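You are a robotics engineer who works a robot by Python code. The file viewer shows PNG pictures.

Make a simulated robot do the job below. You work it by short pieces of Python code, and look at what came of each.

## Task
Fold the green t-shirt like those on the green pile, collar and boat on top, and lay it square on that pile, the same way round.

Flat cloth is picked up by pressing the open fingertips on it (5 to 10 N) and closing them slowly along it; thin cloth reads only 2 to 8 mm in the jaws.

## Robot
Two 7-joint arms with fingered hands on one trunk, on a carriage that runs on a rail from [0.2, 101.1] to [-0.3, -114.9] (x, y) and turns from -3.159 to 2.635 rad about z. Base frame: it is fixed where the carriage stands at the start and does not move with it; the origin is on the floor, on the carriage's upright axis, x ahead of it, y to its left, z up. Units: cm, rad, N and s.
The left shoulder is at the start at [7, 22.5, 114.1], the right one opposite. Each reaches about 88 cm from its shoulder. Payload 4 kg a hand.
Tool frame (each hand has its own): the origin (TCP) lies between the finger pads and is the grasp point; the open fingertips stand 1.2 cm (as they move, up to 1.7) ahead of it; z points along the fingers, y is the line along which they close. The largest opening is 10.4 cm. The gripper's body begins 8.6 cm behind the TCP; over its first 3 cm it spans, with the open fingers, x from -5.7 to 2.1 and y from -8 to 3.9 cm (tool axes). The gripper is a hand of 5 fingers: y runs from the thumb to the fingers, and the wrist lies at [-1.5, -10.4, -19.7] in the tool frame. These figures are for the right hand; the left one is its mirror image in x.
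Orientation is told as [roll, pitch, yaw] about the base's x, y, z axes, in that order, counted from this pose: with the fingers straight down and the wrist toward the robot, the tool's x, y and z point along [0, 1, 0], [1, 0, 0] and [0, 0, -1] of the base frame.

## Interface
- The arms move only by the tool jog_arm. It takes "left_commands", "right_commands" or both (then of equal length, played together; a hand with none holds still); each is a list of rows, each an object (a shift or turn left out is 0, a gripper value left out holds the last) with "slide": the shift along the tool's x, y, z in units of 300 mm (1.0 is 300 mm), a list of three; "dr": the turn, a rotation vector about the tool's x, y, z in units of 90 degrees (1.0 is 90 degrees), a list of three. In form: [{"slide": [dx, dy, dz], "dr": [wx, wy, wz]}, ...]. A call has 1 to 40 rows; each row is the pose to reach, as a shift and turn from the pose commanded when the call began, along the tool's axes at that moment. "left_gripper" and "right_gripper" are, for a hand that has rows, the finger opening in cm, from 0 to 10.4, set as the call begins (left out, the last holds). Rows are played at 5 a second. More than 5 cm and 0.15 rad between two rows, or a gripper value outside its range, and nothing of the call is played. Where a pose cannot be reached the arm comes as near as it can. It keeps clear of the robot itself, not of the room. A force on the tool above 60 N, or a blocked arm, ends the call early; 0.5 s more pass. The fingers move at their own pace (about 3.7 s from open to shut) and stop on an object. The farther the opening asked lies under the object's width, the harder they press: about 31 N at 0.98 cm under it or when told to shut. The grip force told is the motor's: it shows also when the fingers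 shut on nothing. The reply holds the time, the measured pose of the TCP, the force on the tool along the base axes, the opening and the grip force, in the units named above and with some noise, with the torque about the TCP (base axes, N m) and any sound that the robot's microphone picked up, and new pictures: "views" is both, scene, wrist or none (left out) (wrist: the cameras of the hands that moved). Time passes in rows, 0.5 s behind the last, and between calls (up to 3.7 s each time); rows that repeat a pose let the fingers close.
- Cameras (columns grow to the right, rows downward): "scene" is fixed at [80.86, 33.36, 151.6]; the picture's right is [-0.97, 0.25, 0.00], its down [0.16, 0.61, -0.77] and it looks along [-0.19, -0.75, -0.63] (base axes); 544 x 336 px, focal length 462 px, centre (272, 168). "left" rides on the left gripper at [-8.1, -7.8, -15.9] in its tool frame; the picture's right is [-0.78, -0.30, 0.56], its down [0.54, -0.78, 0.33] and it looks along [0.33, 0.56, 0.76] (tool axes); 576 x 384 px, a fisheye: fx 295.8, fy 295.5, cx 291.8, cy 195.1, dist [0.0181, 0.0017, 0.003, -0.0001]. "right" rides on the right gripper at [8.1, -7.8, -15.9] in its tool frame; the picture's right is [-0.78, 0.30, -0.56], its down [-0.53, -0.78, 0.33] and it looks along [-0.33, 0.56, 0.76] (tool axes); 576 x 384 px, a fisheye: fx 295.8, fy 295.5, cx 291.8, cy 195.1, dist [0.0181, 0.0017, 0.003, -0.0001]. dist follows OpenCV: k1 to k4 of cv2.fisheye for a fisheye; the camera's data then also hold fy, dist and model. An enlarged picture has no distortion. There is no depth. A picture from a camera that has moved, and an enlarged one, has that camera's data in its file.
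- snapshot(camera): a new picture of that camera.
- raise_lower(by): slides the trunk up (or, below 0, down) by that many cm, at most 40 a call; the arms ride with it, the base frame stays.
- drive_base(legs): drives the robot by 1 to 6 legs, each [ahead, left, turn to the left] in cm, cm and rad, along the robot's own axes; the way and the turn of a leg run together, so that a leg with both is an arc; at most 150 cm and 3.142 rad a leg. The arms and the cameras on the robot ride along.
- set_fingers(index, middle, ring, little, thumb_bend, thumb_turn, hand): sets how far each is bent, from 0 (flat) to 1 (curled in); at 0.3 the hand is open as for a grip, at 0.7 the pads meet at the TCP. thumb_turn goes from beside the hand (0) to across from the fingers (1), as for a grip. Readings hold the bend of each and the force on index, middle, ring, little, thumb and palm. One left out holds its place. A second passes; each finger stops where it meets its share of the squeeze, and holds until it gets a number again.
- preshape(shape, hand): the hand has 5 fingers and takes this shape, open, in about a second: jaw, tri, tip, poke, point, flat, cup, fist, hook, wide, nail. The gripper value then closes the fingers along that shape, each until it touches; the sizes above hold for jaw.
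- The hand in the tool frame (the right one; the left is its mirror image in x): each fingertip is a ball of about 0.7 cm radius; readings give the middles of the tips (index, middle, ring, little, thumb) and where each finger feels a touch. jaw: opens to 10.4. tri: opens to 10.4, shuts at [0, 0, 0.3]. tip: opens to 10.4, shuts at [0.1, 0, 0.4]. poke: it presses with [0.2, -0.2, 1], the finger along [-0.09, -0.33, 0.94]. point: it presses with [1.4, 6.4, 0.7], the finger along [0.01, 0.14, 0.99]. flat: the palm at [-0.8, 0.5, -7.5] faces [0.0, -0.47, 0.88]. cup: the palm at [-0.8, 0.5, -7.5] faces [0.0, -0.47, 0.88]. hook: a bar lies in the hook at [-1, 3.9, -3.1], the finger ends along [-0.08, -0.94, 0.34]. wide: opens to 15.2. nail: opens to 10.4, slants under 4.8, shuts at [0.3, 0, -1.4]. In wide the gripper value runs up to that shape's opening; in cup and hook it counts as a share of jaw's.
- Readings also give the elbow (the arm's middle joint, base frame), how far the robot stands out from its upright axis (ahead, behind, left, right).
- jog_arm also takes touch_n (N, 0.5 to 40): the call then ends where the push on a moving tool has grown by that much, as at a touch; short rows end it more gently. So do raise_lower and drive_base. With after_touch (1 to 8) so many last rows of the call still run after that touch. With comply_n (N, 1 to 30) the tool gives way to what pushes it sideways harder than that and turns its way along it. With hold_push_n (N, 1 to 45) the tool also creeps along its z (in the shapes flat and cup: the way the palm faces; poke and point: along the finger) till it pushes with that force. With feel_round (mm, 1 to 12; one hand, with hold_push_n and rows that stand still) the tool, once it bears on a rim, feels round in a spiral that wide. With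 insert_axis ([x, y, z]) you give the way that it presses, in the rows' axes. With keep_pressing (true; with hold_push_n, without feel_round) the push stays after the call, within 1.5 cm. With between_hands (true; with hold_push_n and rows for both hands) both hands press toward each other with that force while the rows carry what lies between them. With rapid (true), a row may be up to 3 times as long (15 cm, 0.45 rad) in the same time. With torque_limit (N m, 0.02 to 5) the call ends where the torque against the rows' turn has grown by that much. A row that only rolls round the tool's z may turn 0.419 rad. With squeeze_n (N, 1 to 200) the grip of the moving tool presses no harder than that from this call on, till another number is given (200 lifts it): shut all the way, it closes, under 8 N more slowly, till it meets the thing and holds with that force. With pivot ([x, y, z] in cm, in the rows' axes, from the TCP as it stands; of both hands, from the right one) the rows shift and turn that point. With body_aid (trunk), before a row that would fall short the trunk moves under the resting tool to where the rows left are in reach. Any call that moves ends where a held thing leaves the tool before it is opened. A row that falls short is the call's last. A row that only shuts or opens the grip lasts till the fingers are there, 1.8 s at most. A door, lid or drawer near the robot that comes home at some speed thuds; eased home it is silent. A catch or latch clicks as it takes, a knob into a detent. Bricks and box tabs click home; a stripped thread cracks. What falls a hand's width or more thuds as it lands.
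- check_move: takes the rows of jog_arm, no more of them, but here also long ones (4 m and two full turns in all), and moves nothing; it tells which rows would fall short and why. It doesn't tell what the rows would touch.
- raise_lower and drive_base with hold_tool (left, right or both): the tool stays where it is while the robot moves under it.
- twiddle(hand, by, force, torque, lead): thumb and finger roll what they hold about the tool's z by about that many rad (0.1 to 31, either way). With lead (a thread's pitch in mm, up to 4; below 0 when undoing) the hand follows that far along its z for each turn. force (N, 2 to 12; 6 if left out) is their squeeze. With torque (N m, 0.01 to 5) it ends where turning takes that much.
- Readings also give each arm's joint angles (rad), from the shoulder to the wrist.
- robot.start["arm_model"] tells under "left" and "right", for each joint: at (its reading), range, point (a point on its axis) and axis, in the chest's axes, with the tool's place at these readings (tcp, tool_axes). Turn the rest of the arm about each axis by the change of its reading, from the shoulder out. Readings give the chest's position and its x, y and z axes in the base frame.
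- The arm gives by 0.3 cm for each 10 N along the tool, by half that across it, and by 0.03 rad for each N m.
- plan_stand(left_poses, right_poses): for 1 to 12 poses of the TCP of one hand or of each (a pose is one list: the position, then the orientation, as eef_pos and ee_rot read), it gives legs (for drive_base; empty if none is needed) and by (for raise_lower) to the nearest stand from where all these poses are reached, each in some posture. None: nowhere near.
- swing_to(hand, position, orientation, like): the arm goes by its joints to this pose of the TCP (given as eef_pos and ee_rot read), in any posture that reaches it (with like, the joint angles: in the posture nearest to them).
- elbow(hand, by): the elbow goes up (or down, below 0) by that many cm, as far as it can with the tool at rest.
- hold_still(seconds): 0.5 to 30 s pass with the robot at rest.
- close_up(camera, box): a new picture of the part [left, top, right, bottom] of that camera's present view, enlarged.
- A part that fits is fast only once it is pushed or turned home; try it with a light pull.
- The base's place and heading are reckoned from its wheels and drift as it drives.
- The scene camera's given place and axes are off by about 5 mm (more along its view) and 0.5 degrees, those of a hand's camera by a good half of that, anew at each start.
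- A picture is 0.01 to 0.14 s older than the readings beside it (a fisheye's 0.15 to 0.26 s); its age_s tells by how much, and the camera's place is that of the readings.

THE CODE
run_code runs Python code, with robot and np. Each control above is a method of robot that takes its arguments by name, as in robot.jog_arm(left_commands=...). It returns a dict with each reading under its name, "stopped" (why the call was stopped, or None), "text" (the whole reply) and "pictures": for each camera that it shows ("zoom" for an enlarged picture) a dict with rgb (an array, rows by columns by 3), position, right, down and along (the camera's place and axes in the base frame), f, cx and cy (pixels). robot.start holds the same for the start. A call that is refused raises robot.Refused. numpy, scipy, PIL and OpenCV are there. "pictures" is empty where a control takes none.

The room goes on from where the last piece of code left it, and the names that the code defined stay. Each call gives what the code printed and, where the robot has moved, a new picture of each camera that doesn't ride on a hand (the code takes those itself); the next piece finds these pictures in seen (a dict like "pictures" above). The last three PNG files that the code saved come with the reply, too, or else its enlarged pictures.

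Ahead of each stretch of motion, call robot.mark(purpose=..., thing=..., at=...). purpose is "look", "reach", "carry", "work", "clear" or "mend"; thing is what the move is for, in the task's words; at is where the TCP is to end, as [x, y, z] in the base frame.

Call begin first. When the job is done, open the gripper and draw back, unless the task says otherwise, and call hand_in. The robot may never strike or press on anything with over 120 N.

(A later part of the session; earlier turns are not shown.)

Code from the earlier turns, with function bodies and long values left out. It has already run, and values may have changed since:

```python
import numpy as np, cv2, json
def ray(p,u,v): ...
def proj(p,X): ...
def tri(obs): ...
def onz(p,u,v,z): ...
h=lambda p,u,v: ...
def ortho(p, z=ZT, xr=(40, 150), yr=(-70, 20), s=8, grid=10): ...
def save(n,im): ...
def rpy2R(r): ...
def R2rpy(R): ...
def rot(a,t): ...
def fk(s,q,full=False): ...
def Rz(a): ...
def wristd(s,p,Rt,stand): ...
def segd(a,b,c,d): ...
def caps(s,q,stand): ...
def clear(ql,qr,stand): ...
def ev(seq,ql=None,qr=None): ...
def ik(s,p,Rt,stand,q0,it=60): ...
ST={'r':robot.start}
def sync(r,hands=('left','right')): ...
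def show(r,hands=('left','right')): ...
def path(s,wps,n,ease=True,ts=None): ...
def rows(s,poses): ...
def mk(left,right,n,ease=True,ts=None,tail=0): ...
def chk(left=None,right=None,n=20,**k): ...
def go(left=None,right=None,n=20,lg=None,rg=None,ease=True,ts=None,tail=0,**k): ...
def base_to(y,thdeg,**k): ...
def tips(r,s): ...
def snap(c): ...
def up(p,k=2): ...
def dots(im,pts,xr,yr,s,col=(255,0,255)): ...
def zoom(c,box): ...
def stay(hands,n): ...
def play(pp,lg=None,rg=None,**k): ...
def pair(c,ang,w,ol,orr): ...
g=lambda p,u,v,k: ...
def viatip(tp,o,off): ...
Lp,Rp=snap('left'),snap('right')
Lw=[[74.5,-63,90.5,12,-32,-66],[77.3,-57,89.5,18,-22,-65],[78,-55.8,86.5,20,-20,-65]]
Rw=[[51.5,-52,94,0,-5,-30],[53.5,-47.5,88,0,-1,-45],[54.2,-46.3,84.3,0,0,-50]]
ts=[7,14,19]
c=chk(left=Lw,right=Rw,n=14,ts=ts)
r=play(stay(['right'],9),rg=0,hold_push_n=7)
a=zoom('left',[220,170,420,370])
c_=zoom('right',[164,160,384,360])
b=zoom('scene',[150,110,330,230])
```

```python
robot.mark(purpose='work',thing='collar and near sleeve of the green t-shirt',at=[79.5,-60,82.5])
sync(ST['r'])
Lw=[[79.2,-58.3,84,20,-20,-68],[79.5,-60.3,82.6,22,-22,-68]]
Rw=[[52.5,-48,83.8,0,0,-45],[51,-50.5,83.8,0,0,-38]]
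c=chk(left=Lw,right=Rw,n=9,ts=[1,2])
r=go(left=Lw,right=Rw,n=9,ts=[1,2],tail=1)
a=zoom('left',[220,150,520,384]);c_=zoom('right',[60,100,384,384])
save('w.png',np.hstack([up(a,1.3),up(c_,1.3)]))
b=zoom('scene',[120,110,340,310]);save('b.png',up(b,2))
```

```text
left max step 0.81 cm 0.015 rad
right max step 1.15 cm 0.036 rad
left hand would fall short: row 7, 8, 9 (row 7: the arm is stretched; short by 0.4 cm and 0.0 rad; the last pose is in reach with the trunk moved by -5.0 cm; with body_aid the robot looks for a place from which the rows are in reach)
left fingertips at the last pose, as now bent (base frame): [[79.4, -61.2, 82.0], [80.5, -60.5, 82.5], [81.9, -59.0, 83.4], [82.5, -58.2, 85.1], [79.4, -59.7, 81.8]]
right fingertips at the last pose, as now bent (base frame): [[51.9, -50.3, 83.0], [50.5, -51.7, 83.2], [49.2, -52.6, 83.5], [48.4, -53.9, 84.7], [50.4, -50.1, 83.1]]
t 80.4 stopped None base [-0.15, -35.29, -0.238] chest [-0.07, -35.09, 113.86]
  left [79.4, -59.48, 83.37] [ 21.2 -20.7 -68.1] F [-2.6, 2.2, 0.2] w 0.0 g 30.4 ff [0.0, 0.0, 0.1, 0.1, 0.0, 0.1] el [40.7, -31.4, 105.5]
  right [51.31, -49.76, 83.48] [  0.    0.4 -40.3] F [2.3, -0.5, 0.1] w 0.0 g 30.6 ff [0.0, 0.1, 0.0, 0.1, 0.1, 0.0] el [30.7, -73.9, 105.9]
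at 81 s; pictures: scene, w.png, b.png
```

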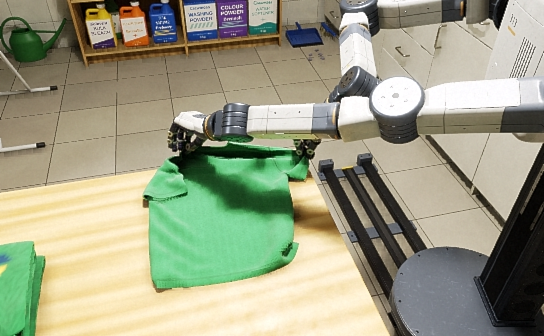

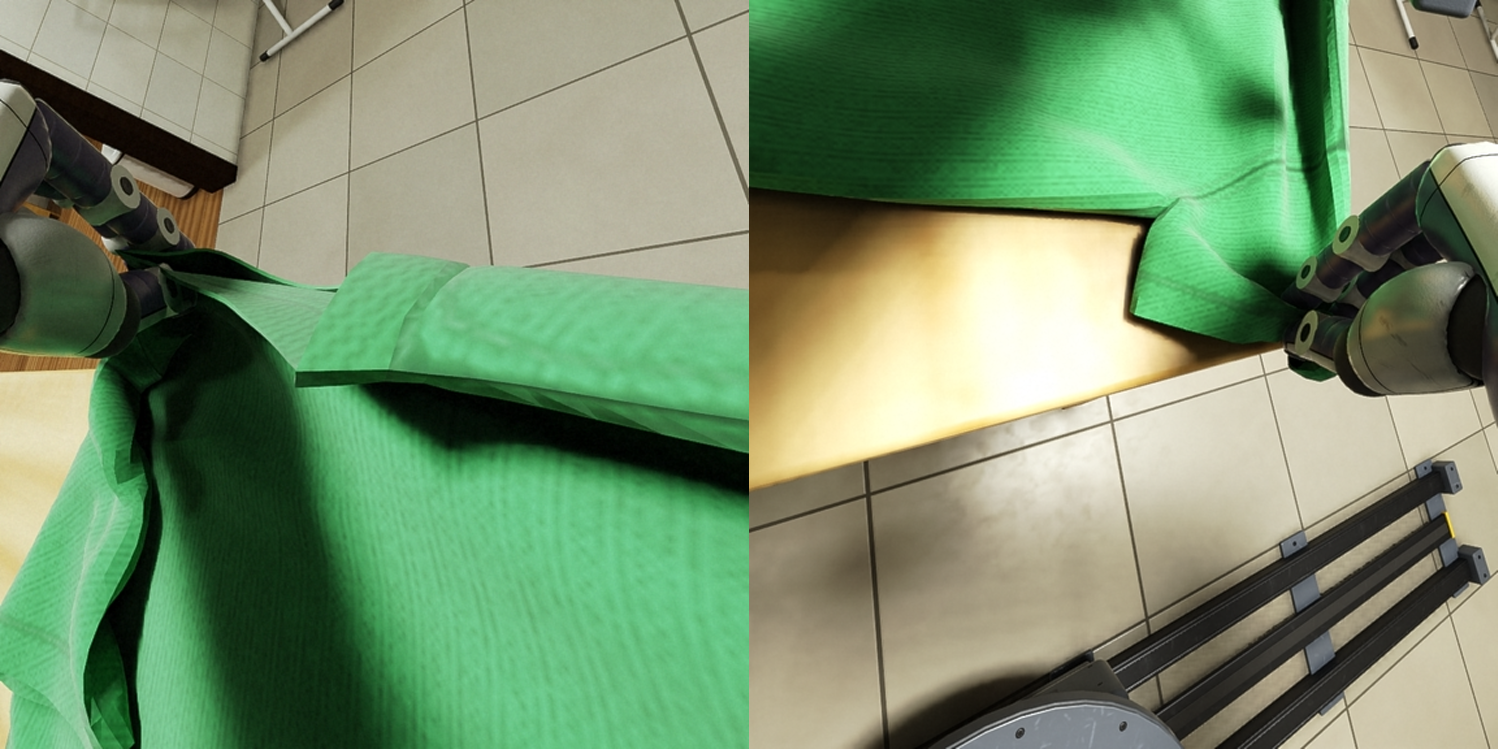

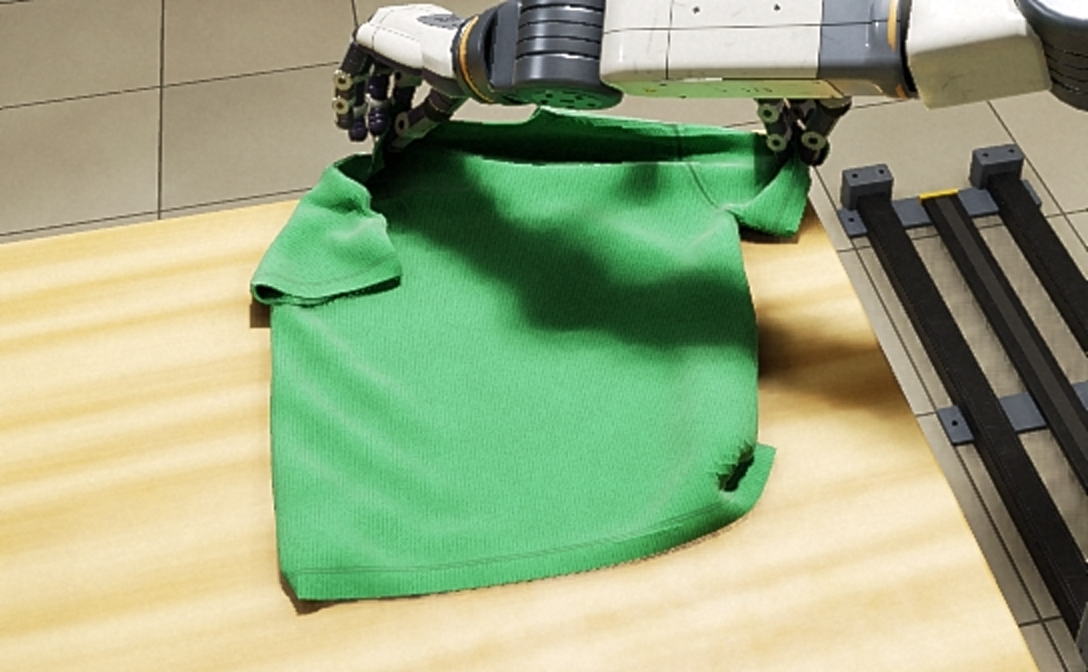

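```python
Lw=[[77.3,-60.5,81.2,24,-18,-68]]
Rw=[[50.3,-50.8,82.3,28,0,-36]]
c=chk(left=Lw,right=Rw,n=8)
if 'every row is in reach' not in c['text']:
    Lw=[[77.0,-60.3,81.2,28,-24,-66]];c=chk(left=Lw,right=Rw,n=8)
if 'every row is in reach' in c['text']:
    r=go(left=Lw,right=Rw,n=8,tail=1)
    a=zoom('left',[220,150,520,384]);c_=zoom('right',[60,100,384,384])
    save('w.png',np.hstack([up(a,1.3),up(c_,1.3)]))
    b=zoom('scene',[120,110,340,310]);save('b.png',up(b,2))
```

```text
left max step 0.55 cm 0.012 rad
right max step 0.32 cm 0.086 rad
every row is in reach
left fingertips at the last pose, as now bent (base frame): [[77.1, -61.3, 80.6], [78.2, -60.8, 81.1], [79.6, -59.3, 82.2], [80.2, -58.6, 83.9], [77.1, -60.0, 80.5]]
right fingertips at the last pose, as now bent (base frame): [[51.4, -50.5, 82.2], [50.1, -51.8, 81.5], [48.8, -52.8, 81.0], [47.9, -54.4, 81.4], [49.9, -50.4, 82.0]]
t 82.8 stopped None base [-0.15, -35.29, -0.238] chest [-0.08, -35.07, 114.03]
  left [77.29, -60.56, 81.18] [ 24.  -18.7 -67.7] F [-1.7, 1.9, 0.2] w 0.0 g 30.8 ff [0.1, 0.1, 0.0, 0.1, 0.1, 0.0] el [42.0, -27.9, 104.0]
  right [50.33, -50.79, 82.29] [ 27.7  -0.3 -35.7] F [1.0, 0.4, -0.5] w 0.0 g 30.9 ff [0.0, 0.0, 0.0, 0.1, 0.1, 0.0] el [22.8, -82.4, 102.5]
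at 83 s; pictures: scene, w.png, b.png
```

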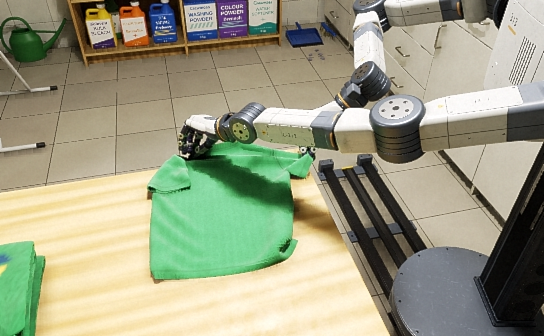

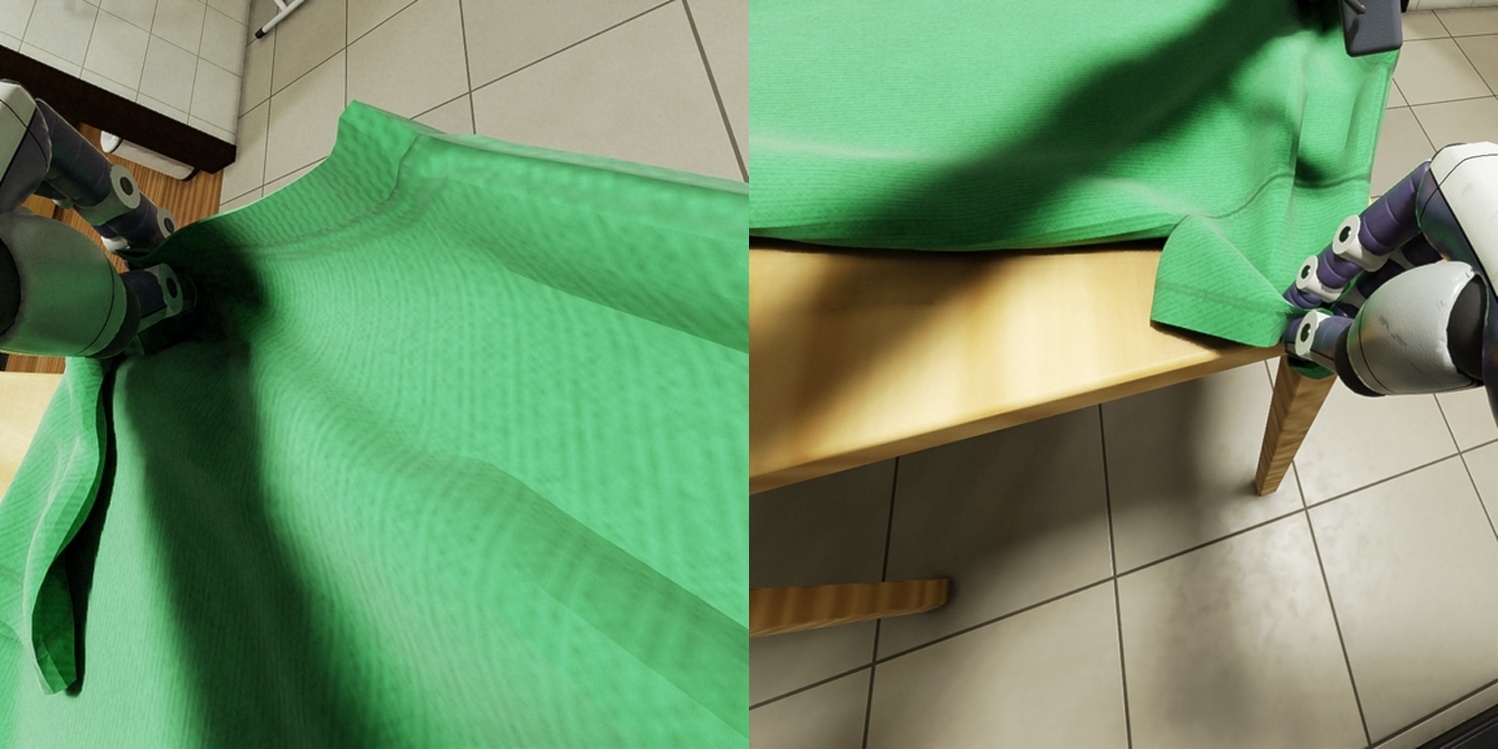

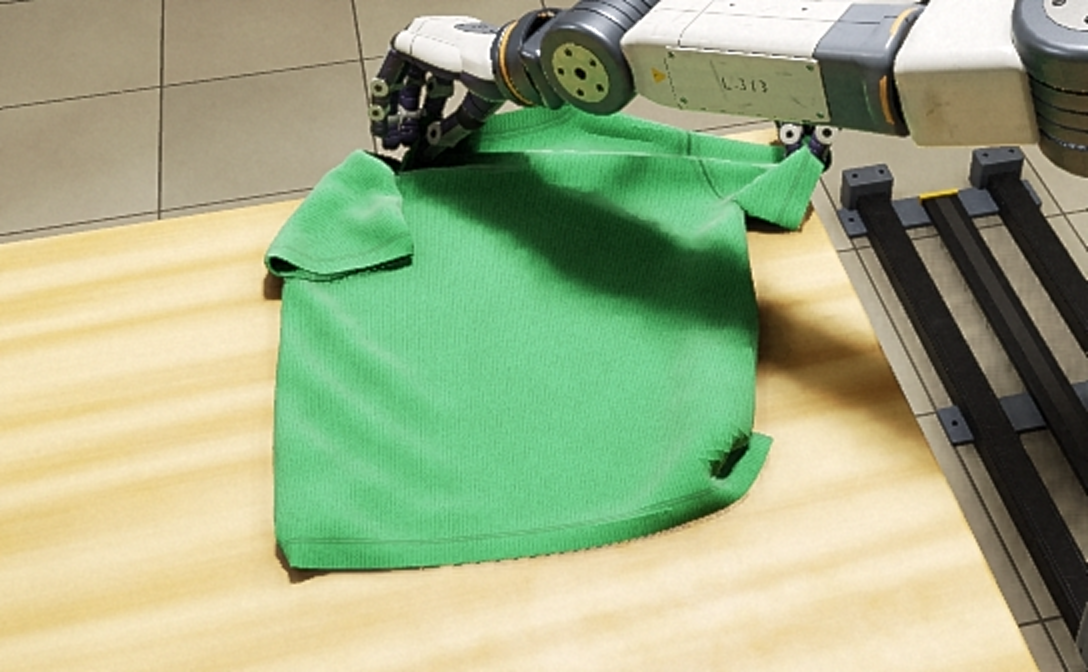

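```python
robot.mark(purpose='reach',thing='near hem corner of the green t-shirt',at=[60,-27,90])
Lw=[[77.2,-60.7,81.7,24,-19,-68],[76.8,-61,84,22,-21,-67],[75,-58,91,15,-18,-55],[66,-38,95,3,-6,-20],[59,-24,91,0,0,0]]
ts=[6,10,14,22,29]
c=chk(left=Lw,n=28,ts=ts)
if 'every row is in reach' in c['text']:
    r=go(left=Lw,n=28,ts=ts,lg=4.0,tail=1)
    Lp=snap('left')
    a=zoom('left',[280,100,520,330])
    save('w.png',np.hstack([up(Lp,1.5),a['rgb']]))
    b=zoom('scene',[120,110,340,310]);save('b.png',up(b,2))
    save('o.png',np.hstack([ortho(p,80.7,(46,96),(-66,-16),16,5) for p in (b,Lp)]))
```

```text
left max step 3.67 cm 0.089 rad
every row is in reach
left fingertips at the last pose, as now bent (base frame): [[59.3, -24.8, 90.2], [59.3, -23.5, 90.2], [58.8, -21.3, 90.6], [59.0, -19.8, 91.9], [58.0, -24.2, 90.3]]
t 90.2 stopped None base [-0.15, -35.29, -0.238] chest [-0.09, -35.08, 113.97]
  left [58.81, -24.05, 90.67] [-0.6 -0.2  0.1] F [-0.5, -0.1, 0.5] w 4.06 g 0.1 ff [0.0, 0.0, 0.0, 0.0, 0.1, 0.0] el [37.5, 7.7, 112.1]
at 90 s; pictures: scene, w.png, b.png, o.png
```

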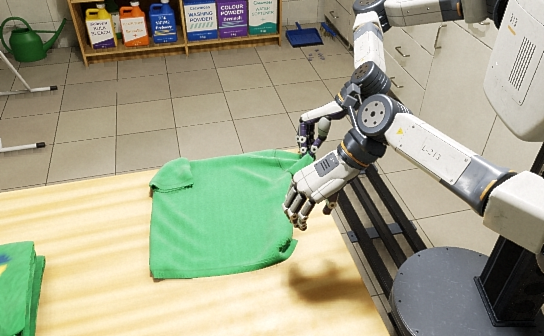

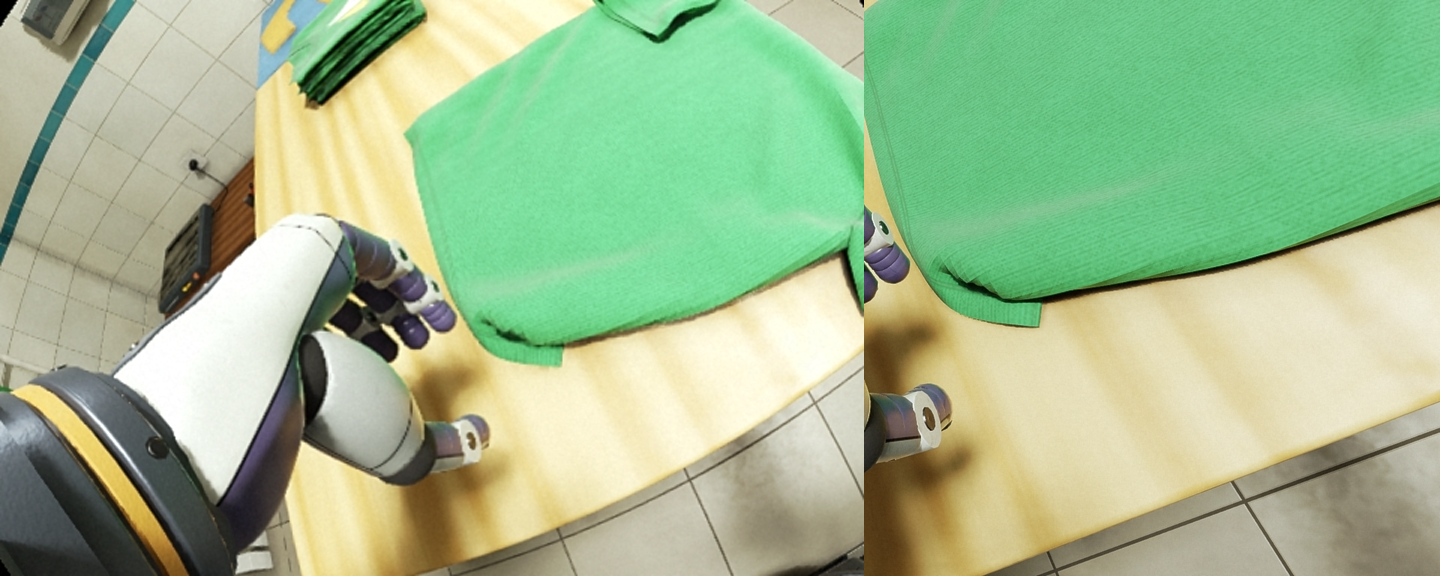

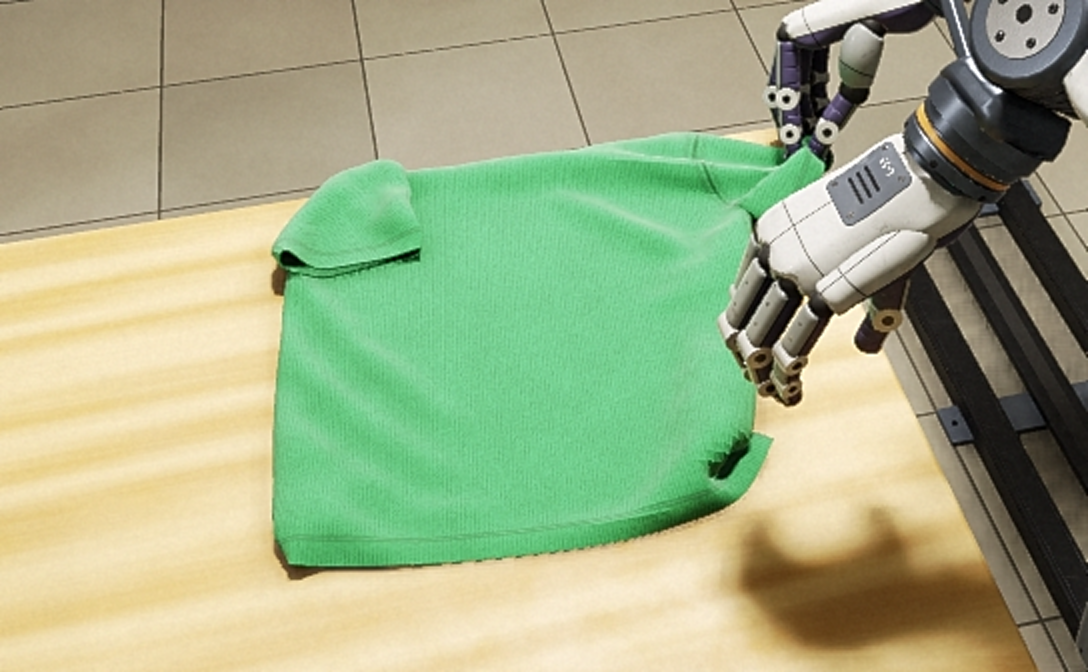

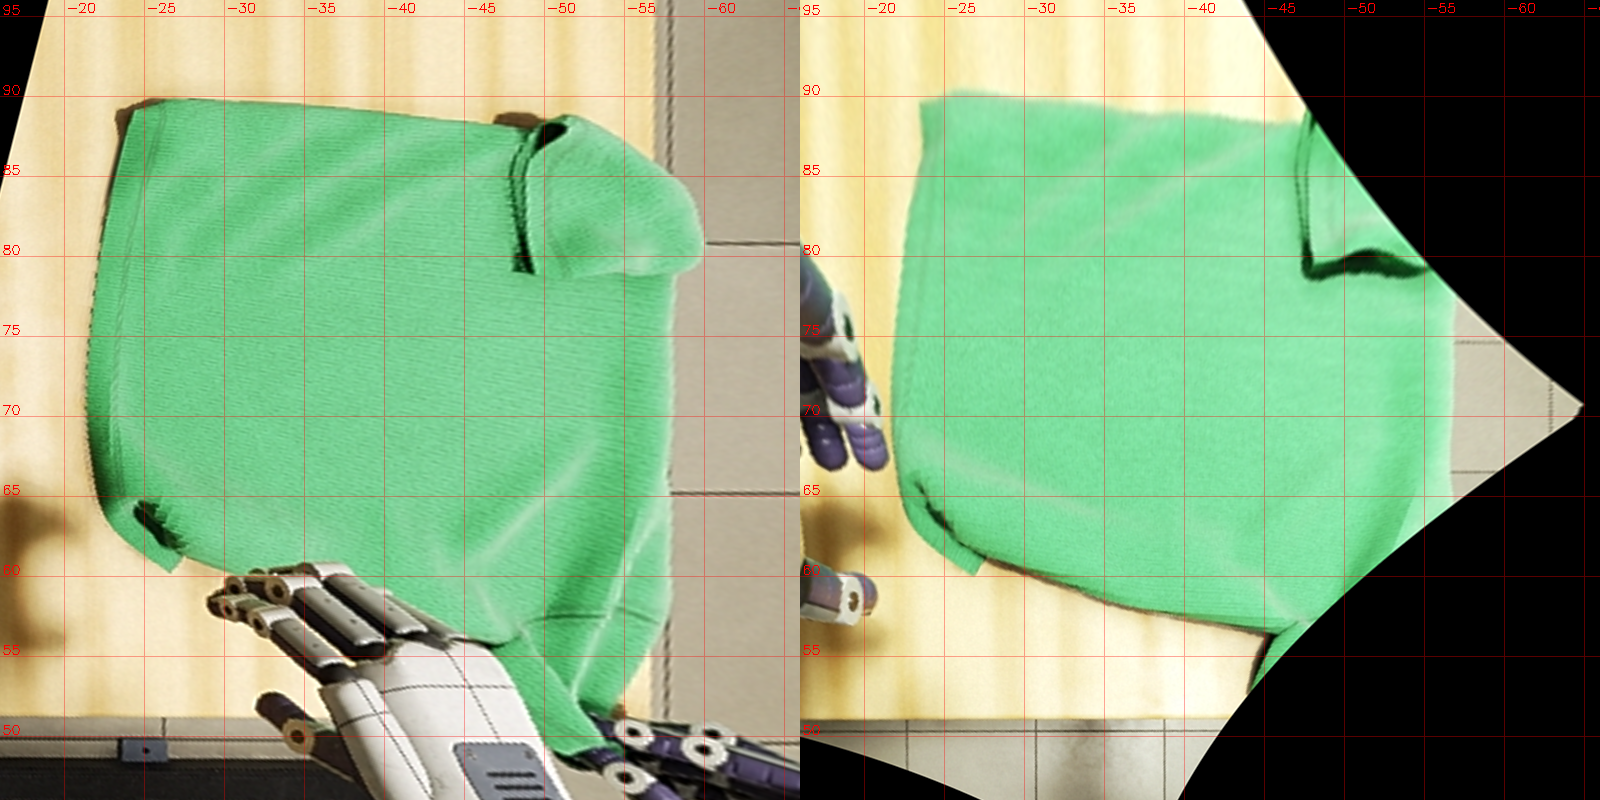

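```python
robot.mark(purpose='reach',thing='near hem corner of the green t-shirt',at=[62,-24.9,81.4])
Lw=[[61.3,-24.8,86,0,0,36],[61.9,-24.9,83,0,0,47]]
c=chk(left=Lw,n=10)
if 'every row is in reach' in c['text']:
    r=go(left=Lw,n=10,lg=2.9,tail=1)
    a=zoom('left',[230,170,430,370]);T=tips(r,'left');print(T.round(1))
    xr,yr=(54,70),(-33,-17)
    save('w.png',np.hstack([cv2.resize(a['rgb'],(640,640)),dots(ortho(a,80.6,xr,yr,40,5),T,xr,yr,40)]))
```

```text
left max step 1.49 cm 0.105 rad
every row is in reach
left fingertips at the last pose, as now bent (base frame): [[64.2, -23.3, 82.6], [63.0, -22.1, 82.6], [61.8, -21.0, 83.0], [60.9, -19.8, 84.2], [59.9, -27.0, 82.7]]
t 92.6 stopped None base [-0.15, -35.29, -0.238] chest [-0.08, -35.09, 113.92]
  left [61.93, -24.92, 83.06] [ 0.2 -0.1 47.2] F [-0.5, 0.0, 0.5] w 2.76 g 0.0 ff [0.0, 0.1, 0.1, 0.0, 0.0, 0.0] el [42.8, -1.8, 107.3]
[[ 63.8 -23.9  82.7]
 [ 62.5 -22.6  82.6]
 [ 61.4 -21.5  83.1]
 [ 60.5 -20.2  84.3]
 [ 60.5 -26.5  82.8]]
at 93 s; pictures: scene, w.png
```

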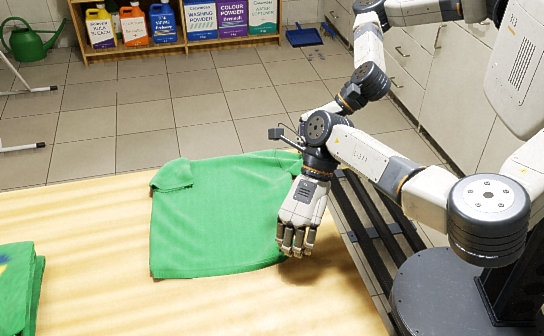

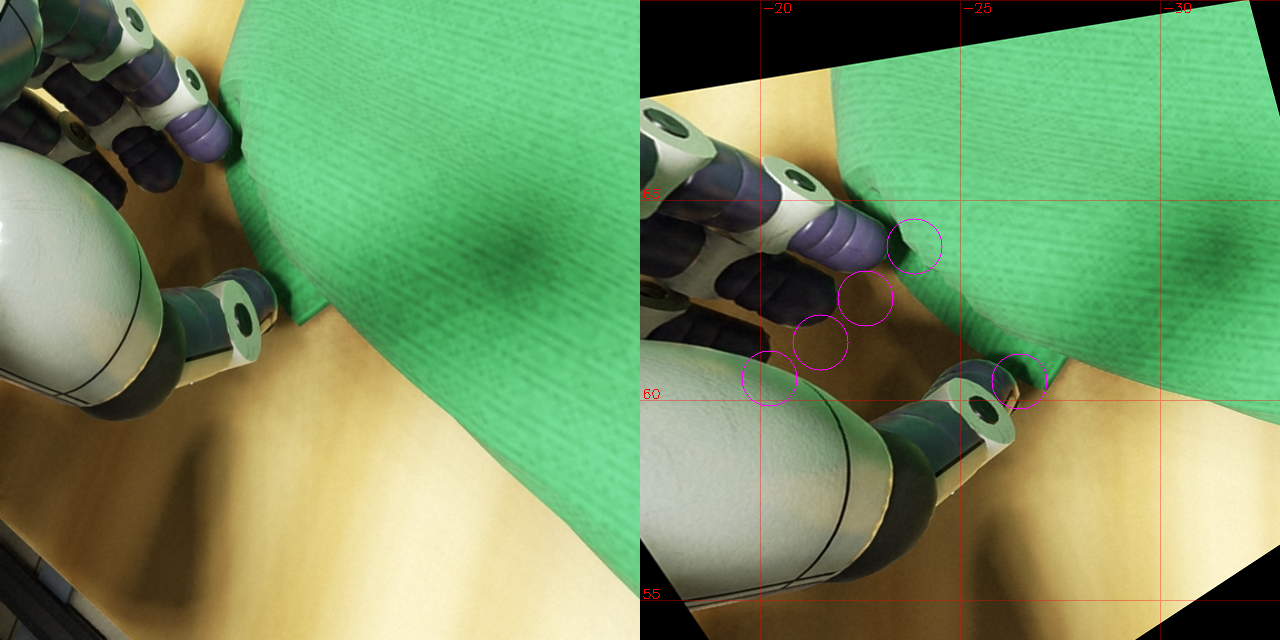

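```python
r=go(left=[[62.15,-25.15,81.5,0,0,52]],n=3,ease=False,tail=3,hold_push_n=6)
r=play(stay(['left'],8),lg=0,hold_push_n=6)
a=zoom('left',[230,170,430,370])
robot.mark(purpose='work',thing='near side of the green t-shirt',at=[57,-21,84])
Lw=[[61.3,-24.2,83.2,0,0,44],[57.8,-21.5,84,0,0,10]]
Rw=[[50.3,-50.7,83,20,0,-35],[50.5,-50,84,3,0,-30]]
r=go(left=Lw,right=Rw,n=10,ts=[3,9])
a2=zoom('left',[230,100,520,370]);save('w.png',np.hstack([a['rgb'],a2['rgb']]))
b=zoom('scene',[120,110,340,310]);save('b.png',up(b,2))
```

```text
t 94.0 stopped None base [-0.15, -35.29, -0.238] chest [-0.18, -35.09, 113.92]
  left [62.18, -25.14, 81.4] [ 0.  -0.5 52.4] F [-0.9, 1.1, 6.6] w 2.83 g 0.1 ff [0.0, 0.0, 0.0, 0.0, 0.0, 0.1] el [43.1, -3.1, 106.1]
t 97.6 stopped None base [-0.15, -35.29, -0.238] chest [-0.14, -35.09, 113.92]
  left [62.23, -25.16, 81.38] [ 0.  -0.3 52.4] F [0.4, 0.4, 5.7] w 0.0 g 31.0 ff [0.0, 0.0, 0.1, 0.0, 0.1, 0.1] el [43.1, -3.1, 106.1]
t 100.0 stopped None base [-0.15, -35.29, -0.238] chest [-0.09, -35.09, 113.89]
  left [57.77, -21.48, 83.72] [ 0.1 -0.1  9.5] F [0.3, -0.3, 0.3] w 0.0 g 30.5 ff [0.0, 0.1, 0.1, 0.1, 0.1, 0.0] el [36.9, 8.0, 109.5]
  right [50.49, -50.08, 83.98] [  2.5  -0.3 -29.7] F [0.0, 0.3, -0.4] w 0.0 g 31.1 ff [0.0, 0.1, 0.0, 0.0, 0.1, 0.0] el [29.2, -76.9, 106.9]
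at 100 s; pictures: scene, w.png, b.png
```

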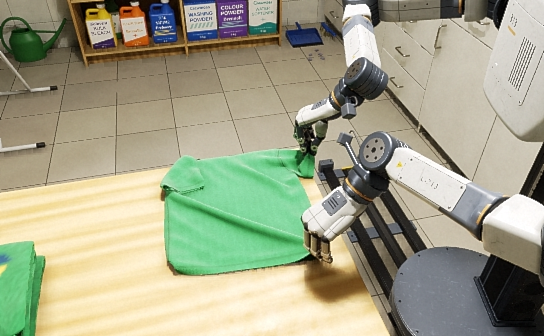

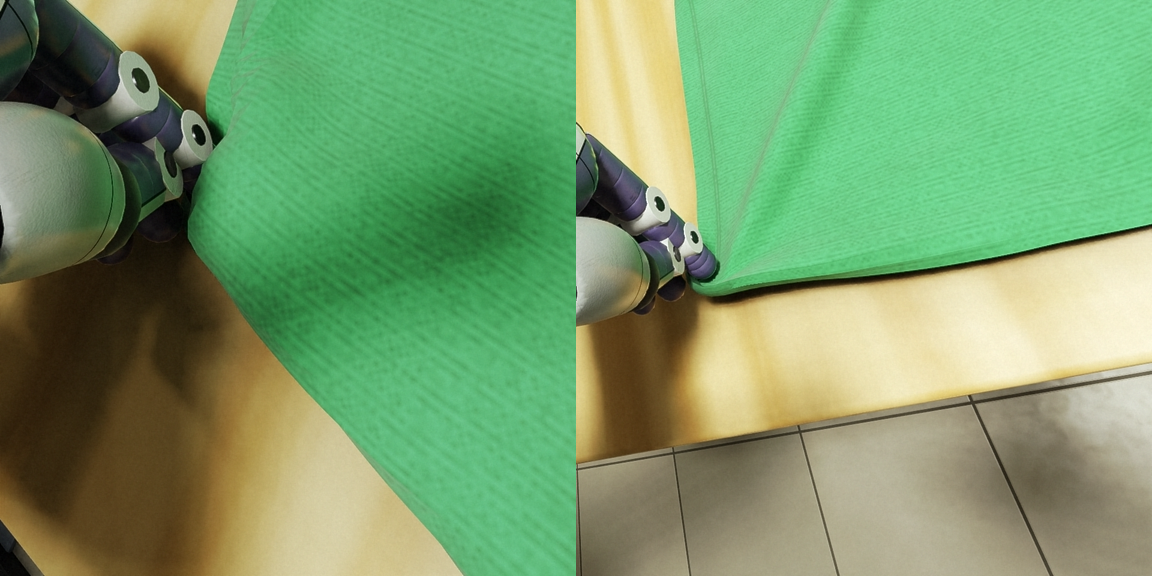

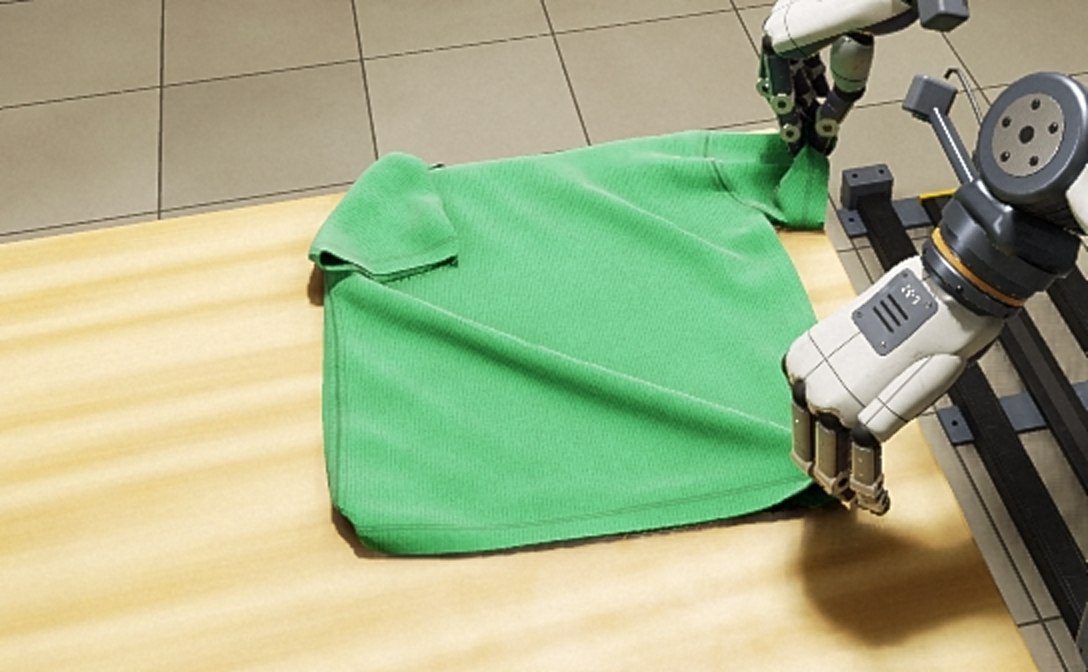

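```python
Rp=snap('right');Lp=snap('left')
uv=proj(Rp,[57.8,-21.5,83]);print(uv)
u,v=uv;box=[int(max(0,u-70)),int(max(0,v-70)),int(max(0,u-70))+140,int(max(0,v-70))+140]
a=zoom('right',box);c_=zoom('left',[260,220,380,340])
save('w.png',np.hstack([up(Rp,1.5),a['rgb'],c_['rgb']]))
save('d.png',up(zoom('scene',[265,225,345,285]),2))
save('o.png',np.hstack([ortho(p,80.7,(46,96),(-66,-16),16,5) for p in (b,Rp)]))
```

```text
[-107.94008532  120.49550594]
at 100 s; pictures: d.png, o.png
```

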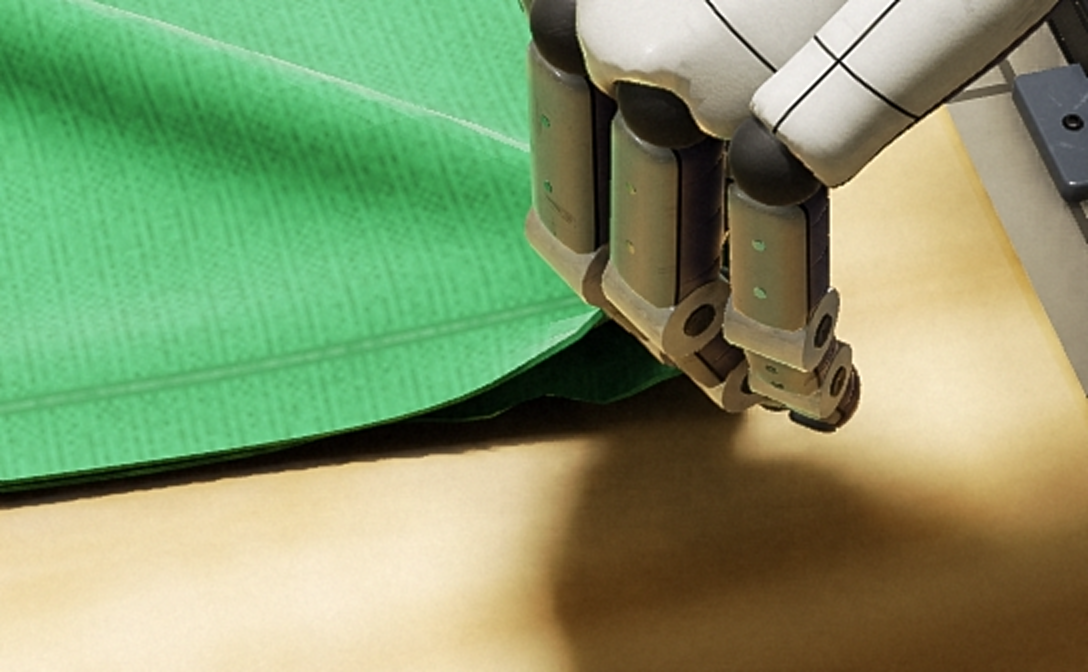

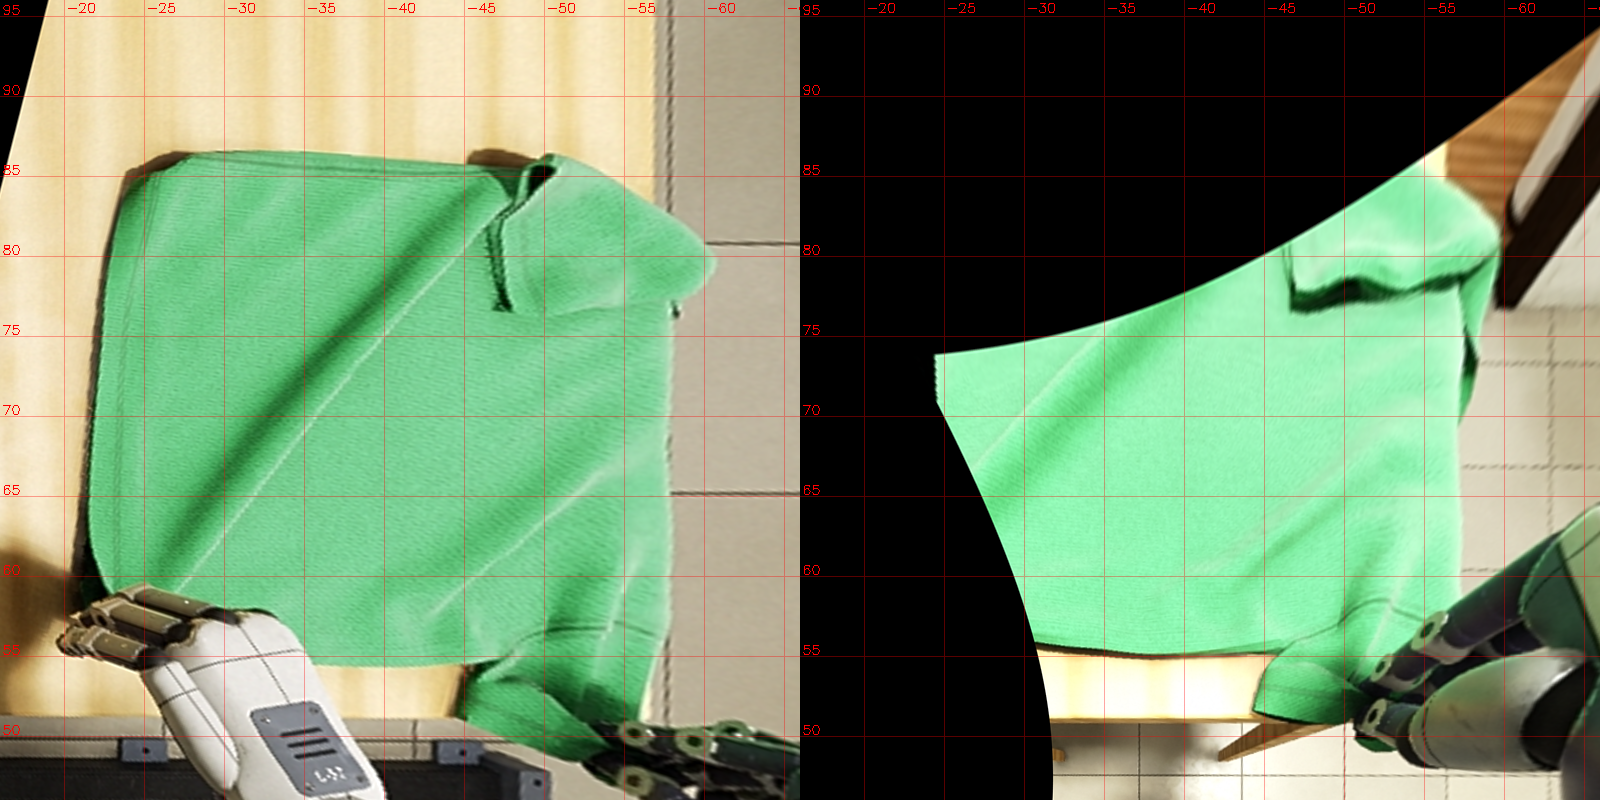

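```python
robot.mark(purpose='work',thing='draw the green t-shirt straight',at=[50,-9.5,82.5])
Lw=[[57.2,-15,82.6,0,0,8],[55,-9.8,82.5,0,0,4],[49.8,-9.3,82.5,0,0,0]]
Rw=[[48.7,-46,82.6,3,0,-30],[46.5,-41.5,82.5,3,0,-30],[41.3,-41,82.5,3,0,-30]]
ts=[6.5,12.5,18]
c=chk(left=Lw,right=Rw,n=14,ts=ts)
if 'every row is in reach' in c['text']:
    r=go(left=Lw,right=Rw,n=14,ts=ts)
    Rp=snap('right');Lp=snap('left')
    b=zoom('scene',[140,130,380,336]);save('b.png',up(b,2))
    save('o.png',np.hstack([ortho(p,80.7,(38,90),(-60,-4),10,5) for p in (b,Lp,Rp)]))
```

```text
left max step 1.73 cm 0.019 rad
right max step 1.61 cm 0.000 rad
every row is in reach
left fingertips at the last pose, as now bent (base frame): [[49.8, -10.0, 82.1], [49.7, -8.1, 82.1], [49.7, -6.6, 82.5], [49.9, -5.0, 83.7], [50.8, -9.1, 82.6]]
right fingertips at the last pose, as now bent (base frame): [[42.2, -40.8, 82.0], [41.0, -42.3, 82.1], [39.8, -43.4, 82.3], [39.2, -44.9, 83.4], [40.8, -40.8, 82.1]]
t 103.3 stopped None base [-0.15, -35.29, -0.238] chest [-0.09, -35.09, 114.04]
  left [49.74, -9.29, 82.51] [0.  0.1 0.4] F [0.1, -0.2, -0.2] w 0.0 g 30.1 ff [0.1, 0.1, 0.0, 0.0, 0.1, 0.0] el [22.7, 17.4, 112.9]
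  right [41.3, -41.04, 82.49] [  2.6  -0.3 -29.7] F [0.3, 0.7, -0.4] w 0.0 g 30.8 ff [0.0, 0.0, 0.0, 0.0, 0.0, 0.0] el [31.6, -69.9, 103.5]
at 103 s; pictures: scene, b.png, o.png
```

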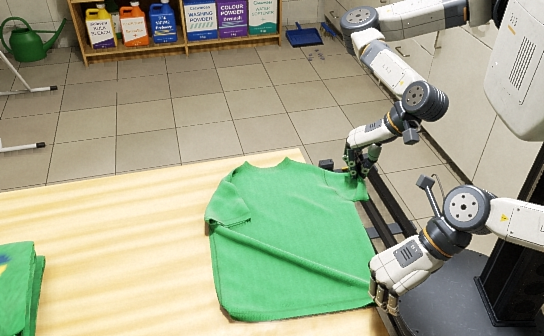

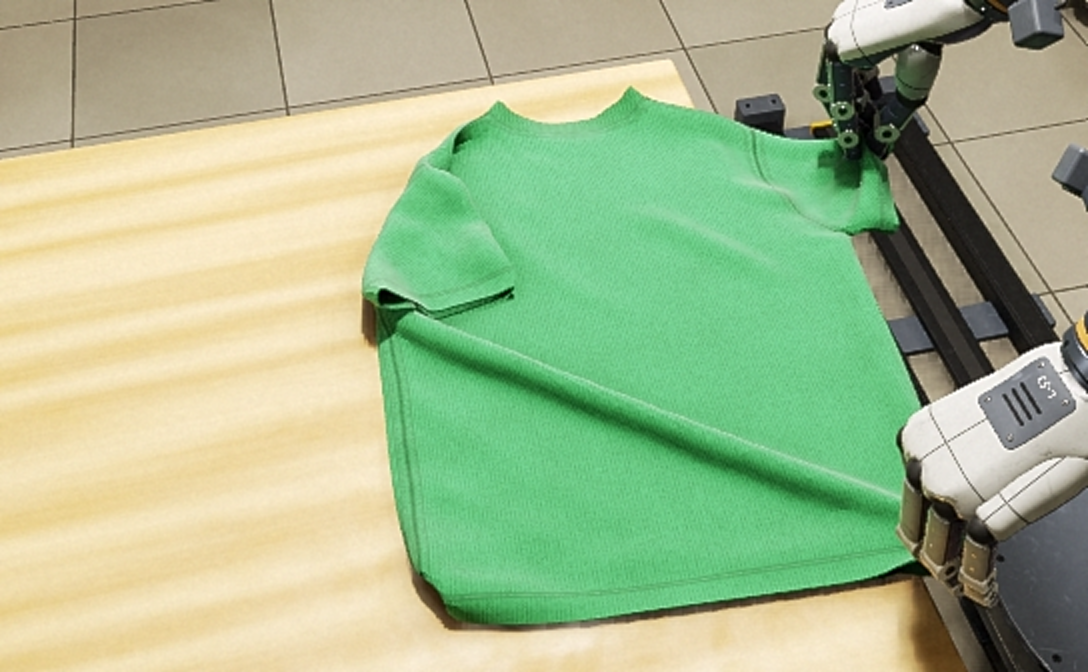

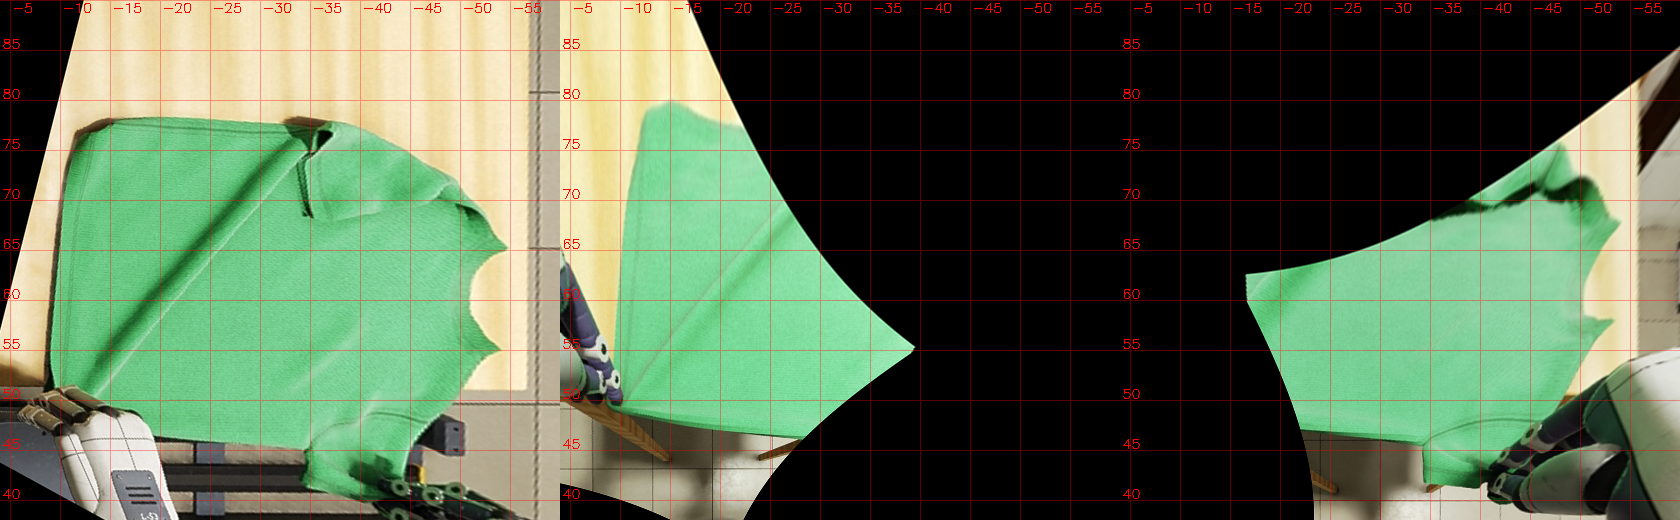

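```python
robot.mark(purpose='work',thing='fold the near side of the green t-shirt',at=[61.3,-9.3,83])
Lw=[[51.6,-9.3,85.2,0,-6,0],[55,-9.3,86.4,0,-14,0],[58.5,-9.3,85.5,0,-22,0],[61,-9.3,83.6,0,-28,0]]
Rw=[[45,-41,88.3,2,-6,-20],[52.5,-41.2,90.8,0,-14,-3],[60,-41.3,88.5,0,-22,12],[64.3,-41.3,84,0,-28,22]]
ts=[1,2,3,4]
c=chk(left=Lw,right=Rw,n=16,ts=ts)
if 'every row is in reach' in c['text']:
    r=go(left=Lw,right=Rw,n=16,ts=ts,tail=1)
    Rp=snap('right');Lp=snap('left')
    b=zoom('scene',[170,130,400,336]);save('b.png',up(b,2))
    save('w.png',np.hstack([up(Lp,1.4),up(Rp,1.4)]))
    save('o.png',np.hstack([ortho(p,81,(42,86),(-58,-4),10,5) for p in (b,Lp,Rp)]))
```

```text
left max step 1.13 cm 0.041 rad
right max step 2.50 cm 0.094 rad
every row is in reach
left fingertips at the last pose, as now bent (base frame): [[61.2, -10.0, 83.2], [61.1, -8.1, 83.2], [60.9, -6.6, 83.5], [60.5, -5.0, 84.7], [61.9, -9.1, 84.1]]
right fingertips at the last pose, as now bent (base frame): [[64.8, -40.3, 83.8], [65.2, -42.2, 83.9], [65.3, -43.9, 83.9], [65.5, -45.4, 85.1], [64.0, -41.4, 83.5]]
t 107.3 stopped None base [-0.15, -35.29, -0.238] chest [-0.09, -35.09, 113.9]
  left [60.92, -9.28, 83.55] [ -0.1 -27.5   0.2] F [-0.9, 0.7, -0.4] w 0.0 g 31.3 ff [0.1, 0.1, 0.0, 0.0, 0.0, 0.1] el [26.3, 15.8, 110.5]
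  right [64.24, -41.26, 83.96] [ -0.1 -28.   22.3] F [0.1, 0.3, -0.5] w 0.0 g 30.8 ff [0.0, 0.0, 0.1, 0.0, 0.0, 0.0] el [30.1, -74.8, 105.7]
at 108 s; pictures: scene, b.png, w.png, o.png
```

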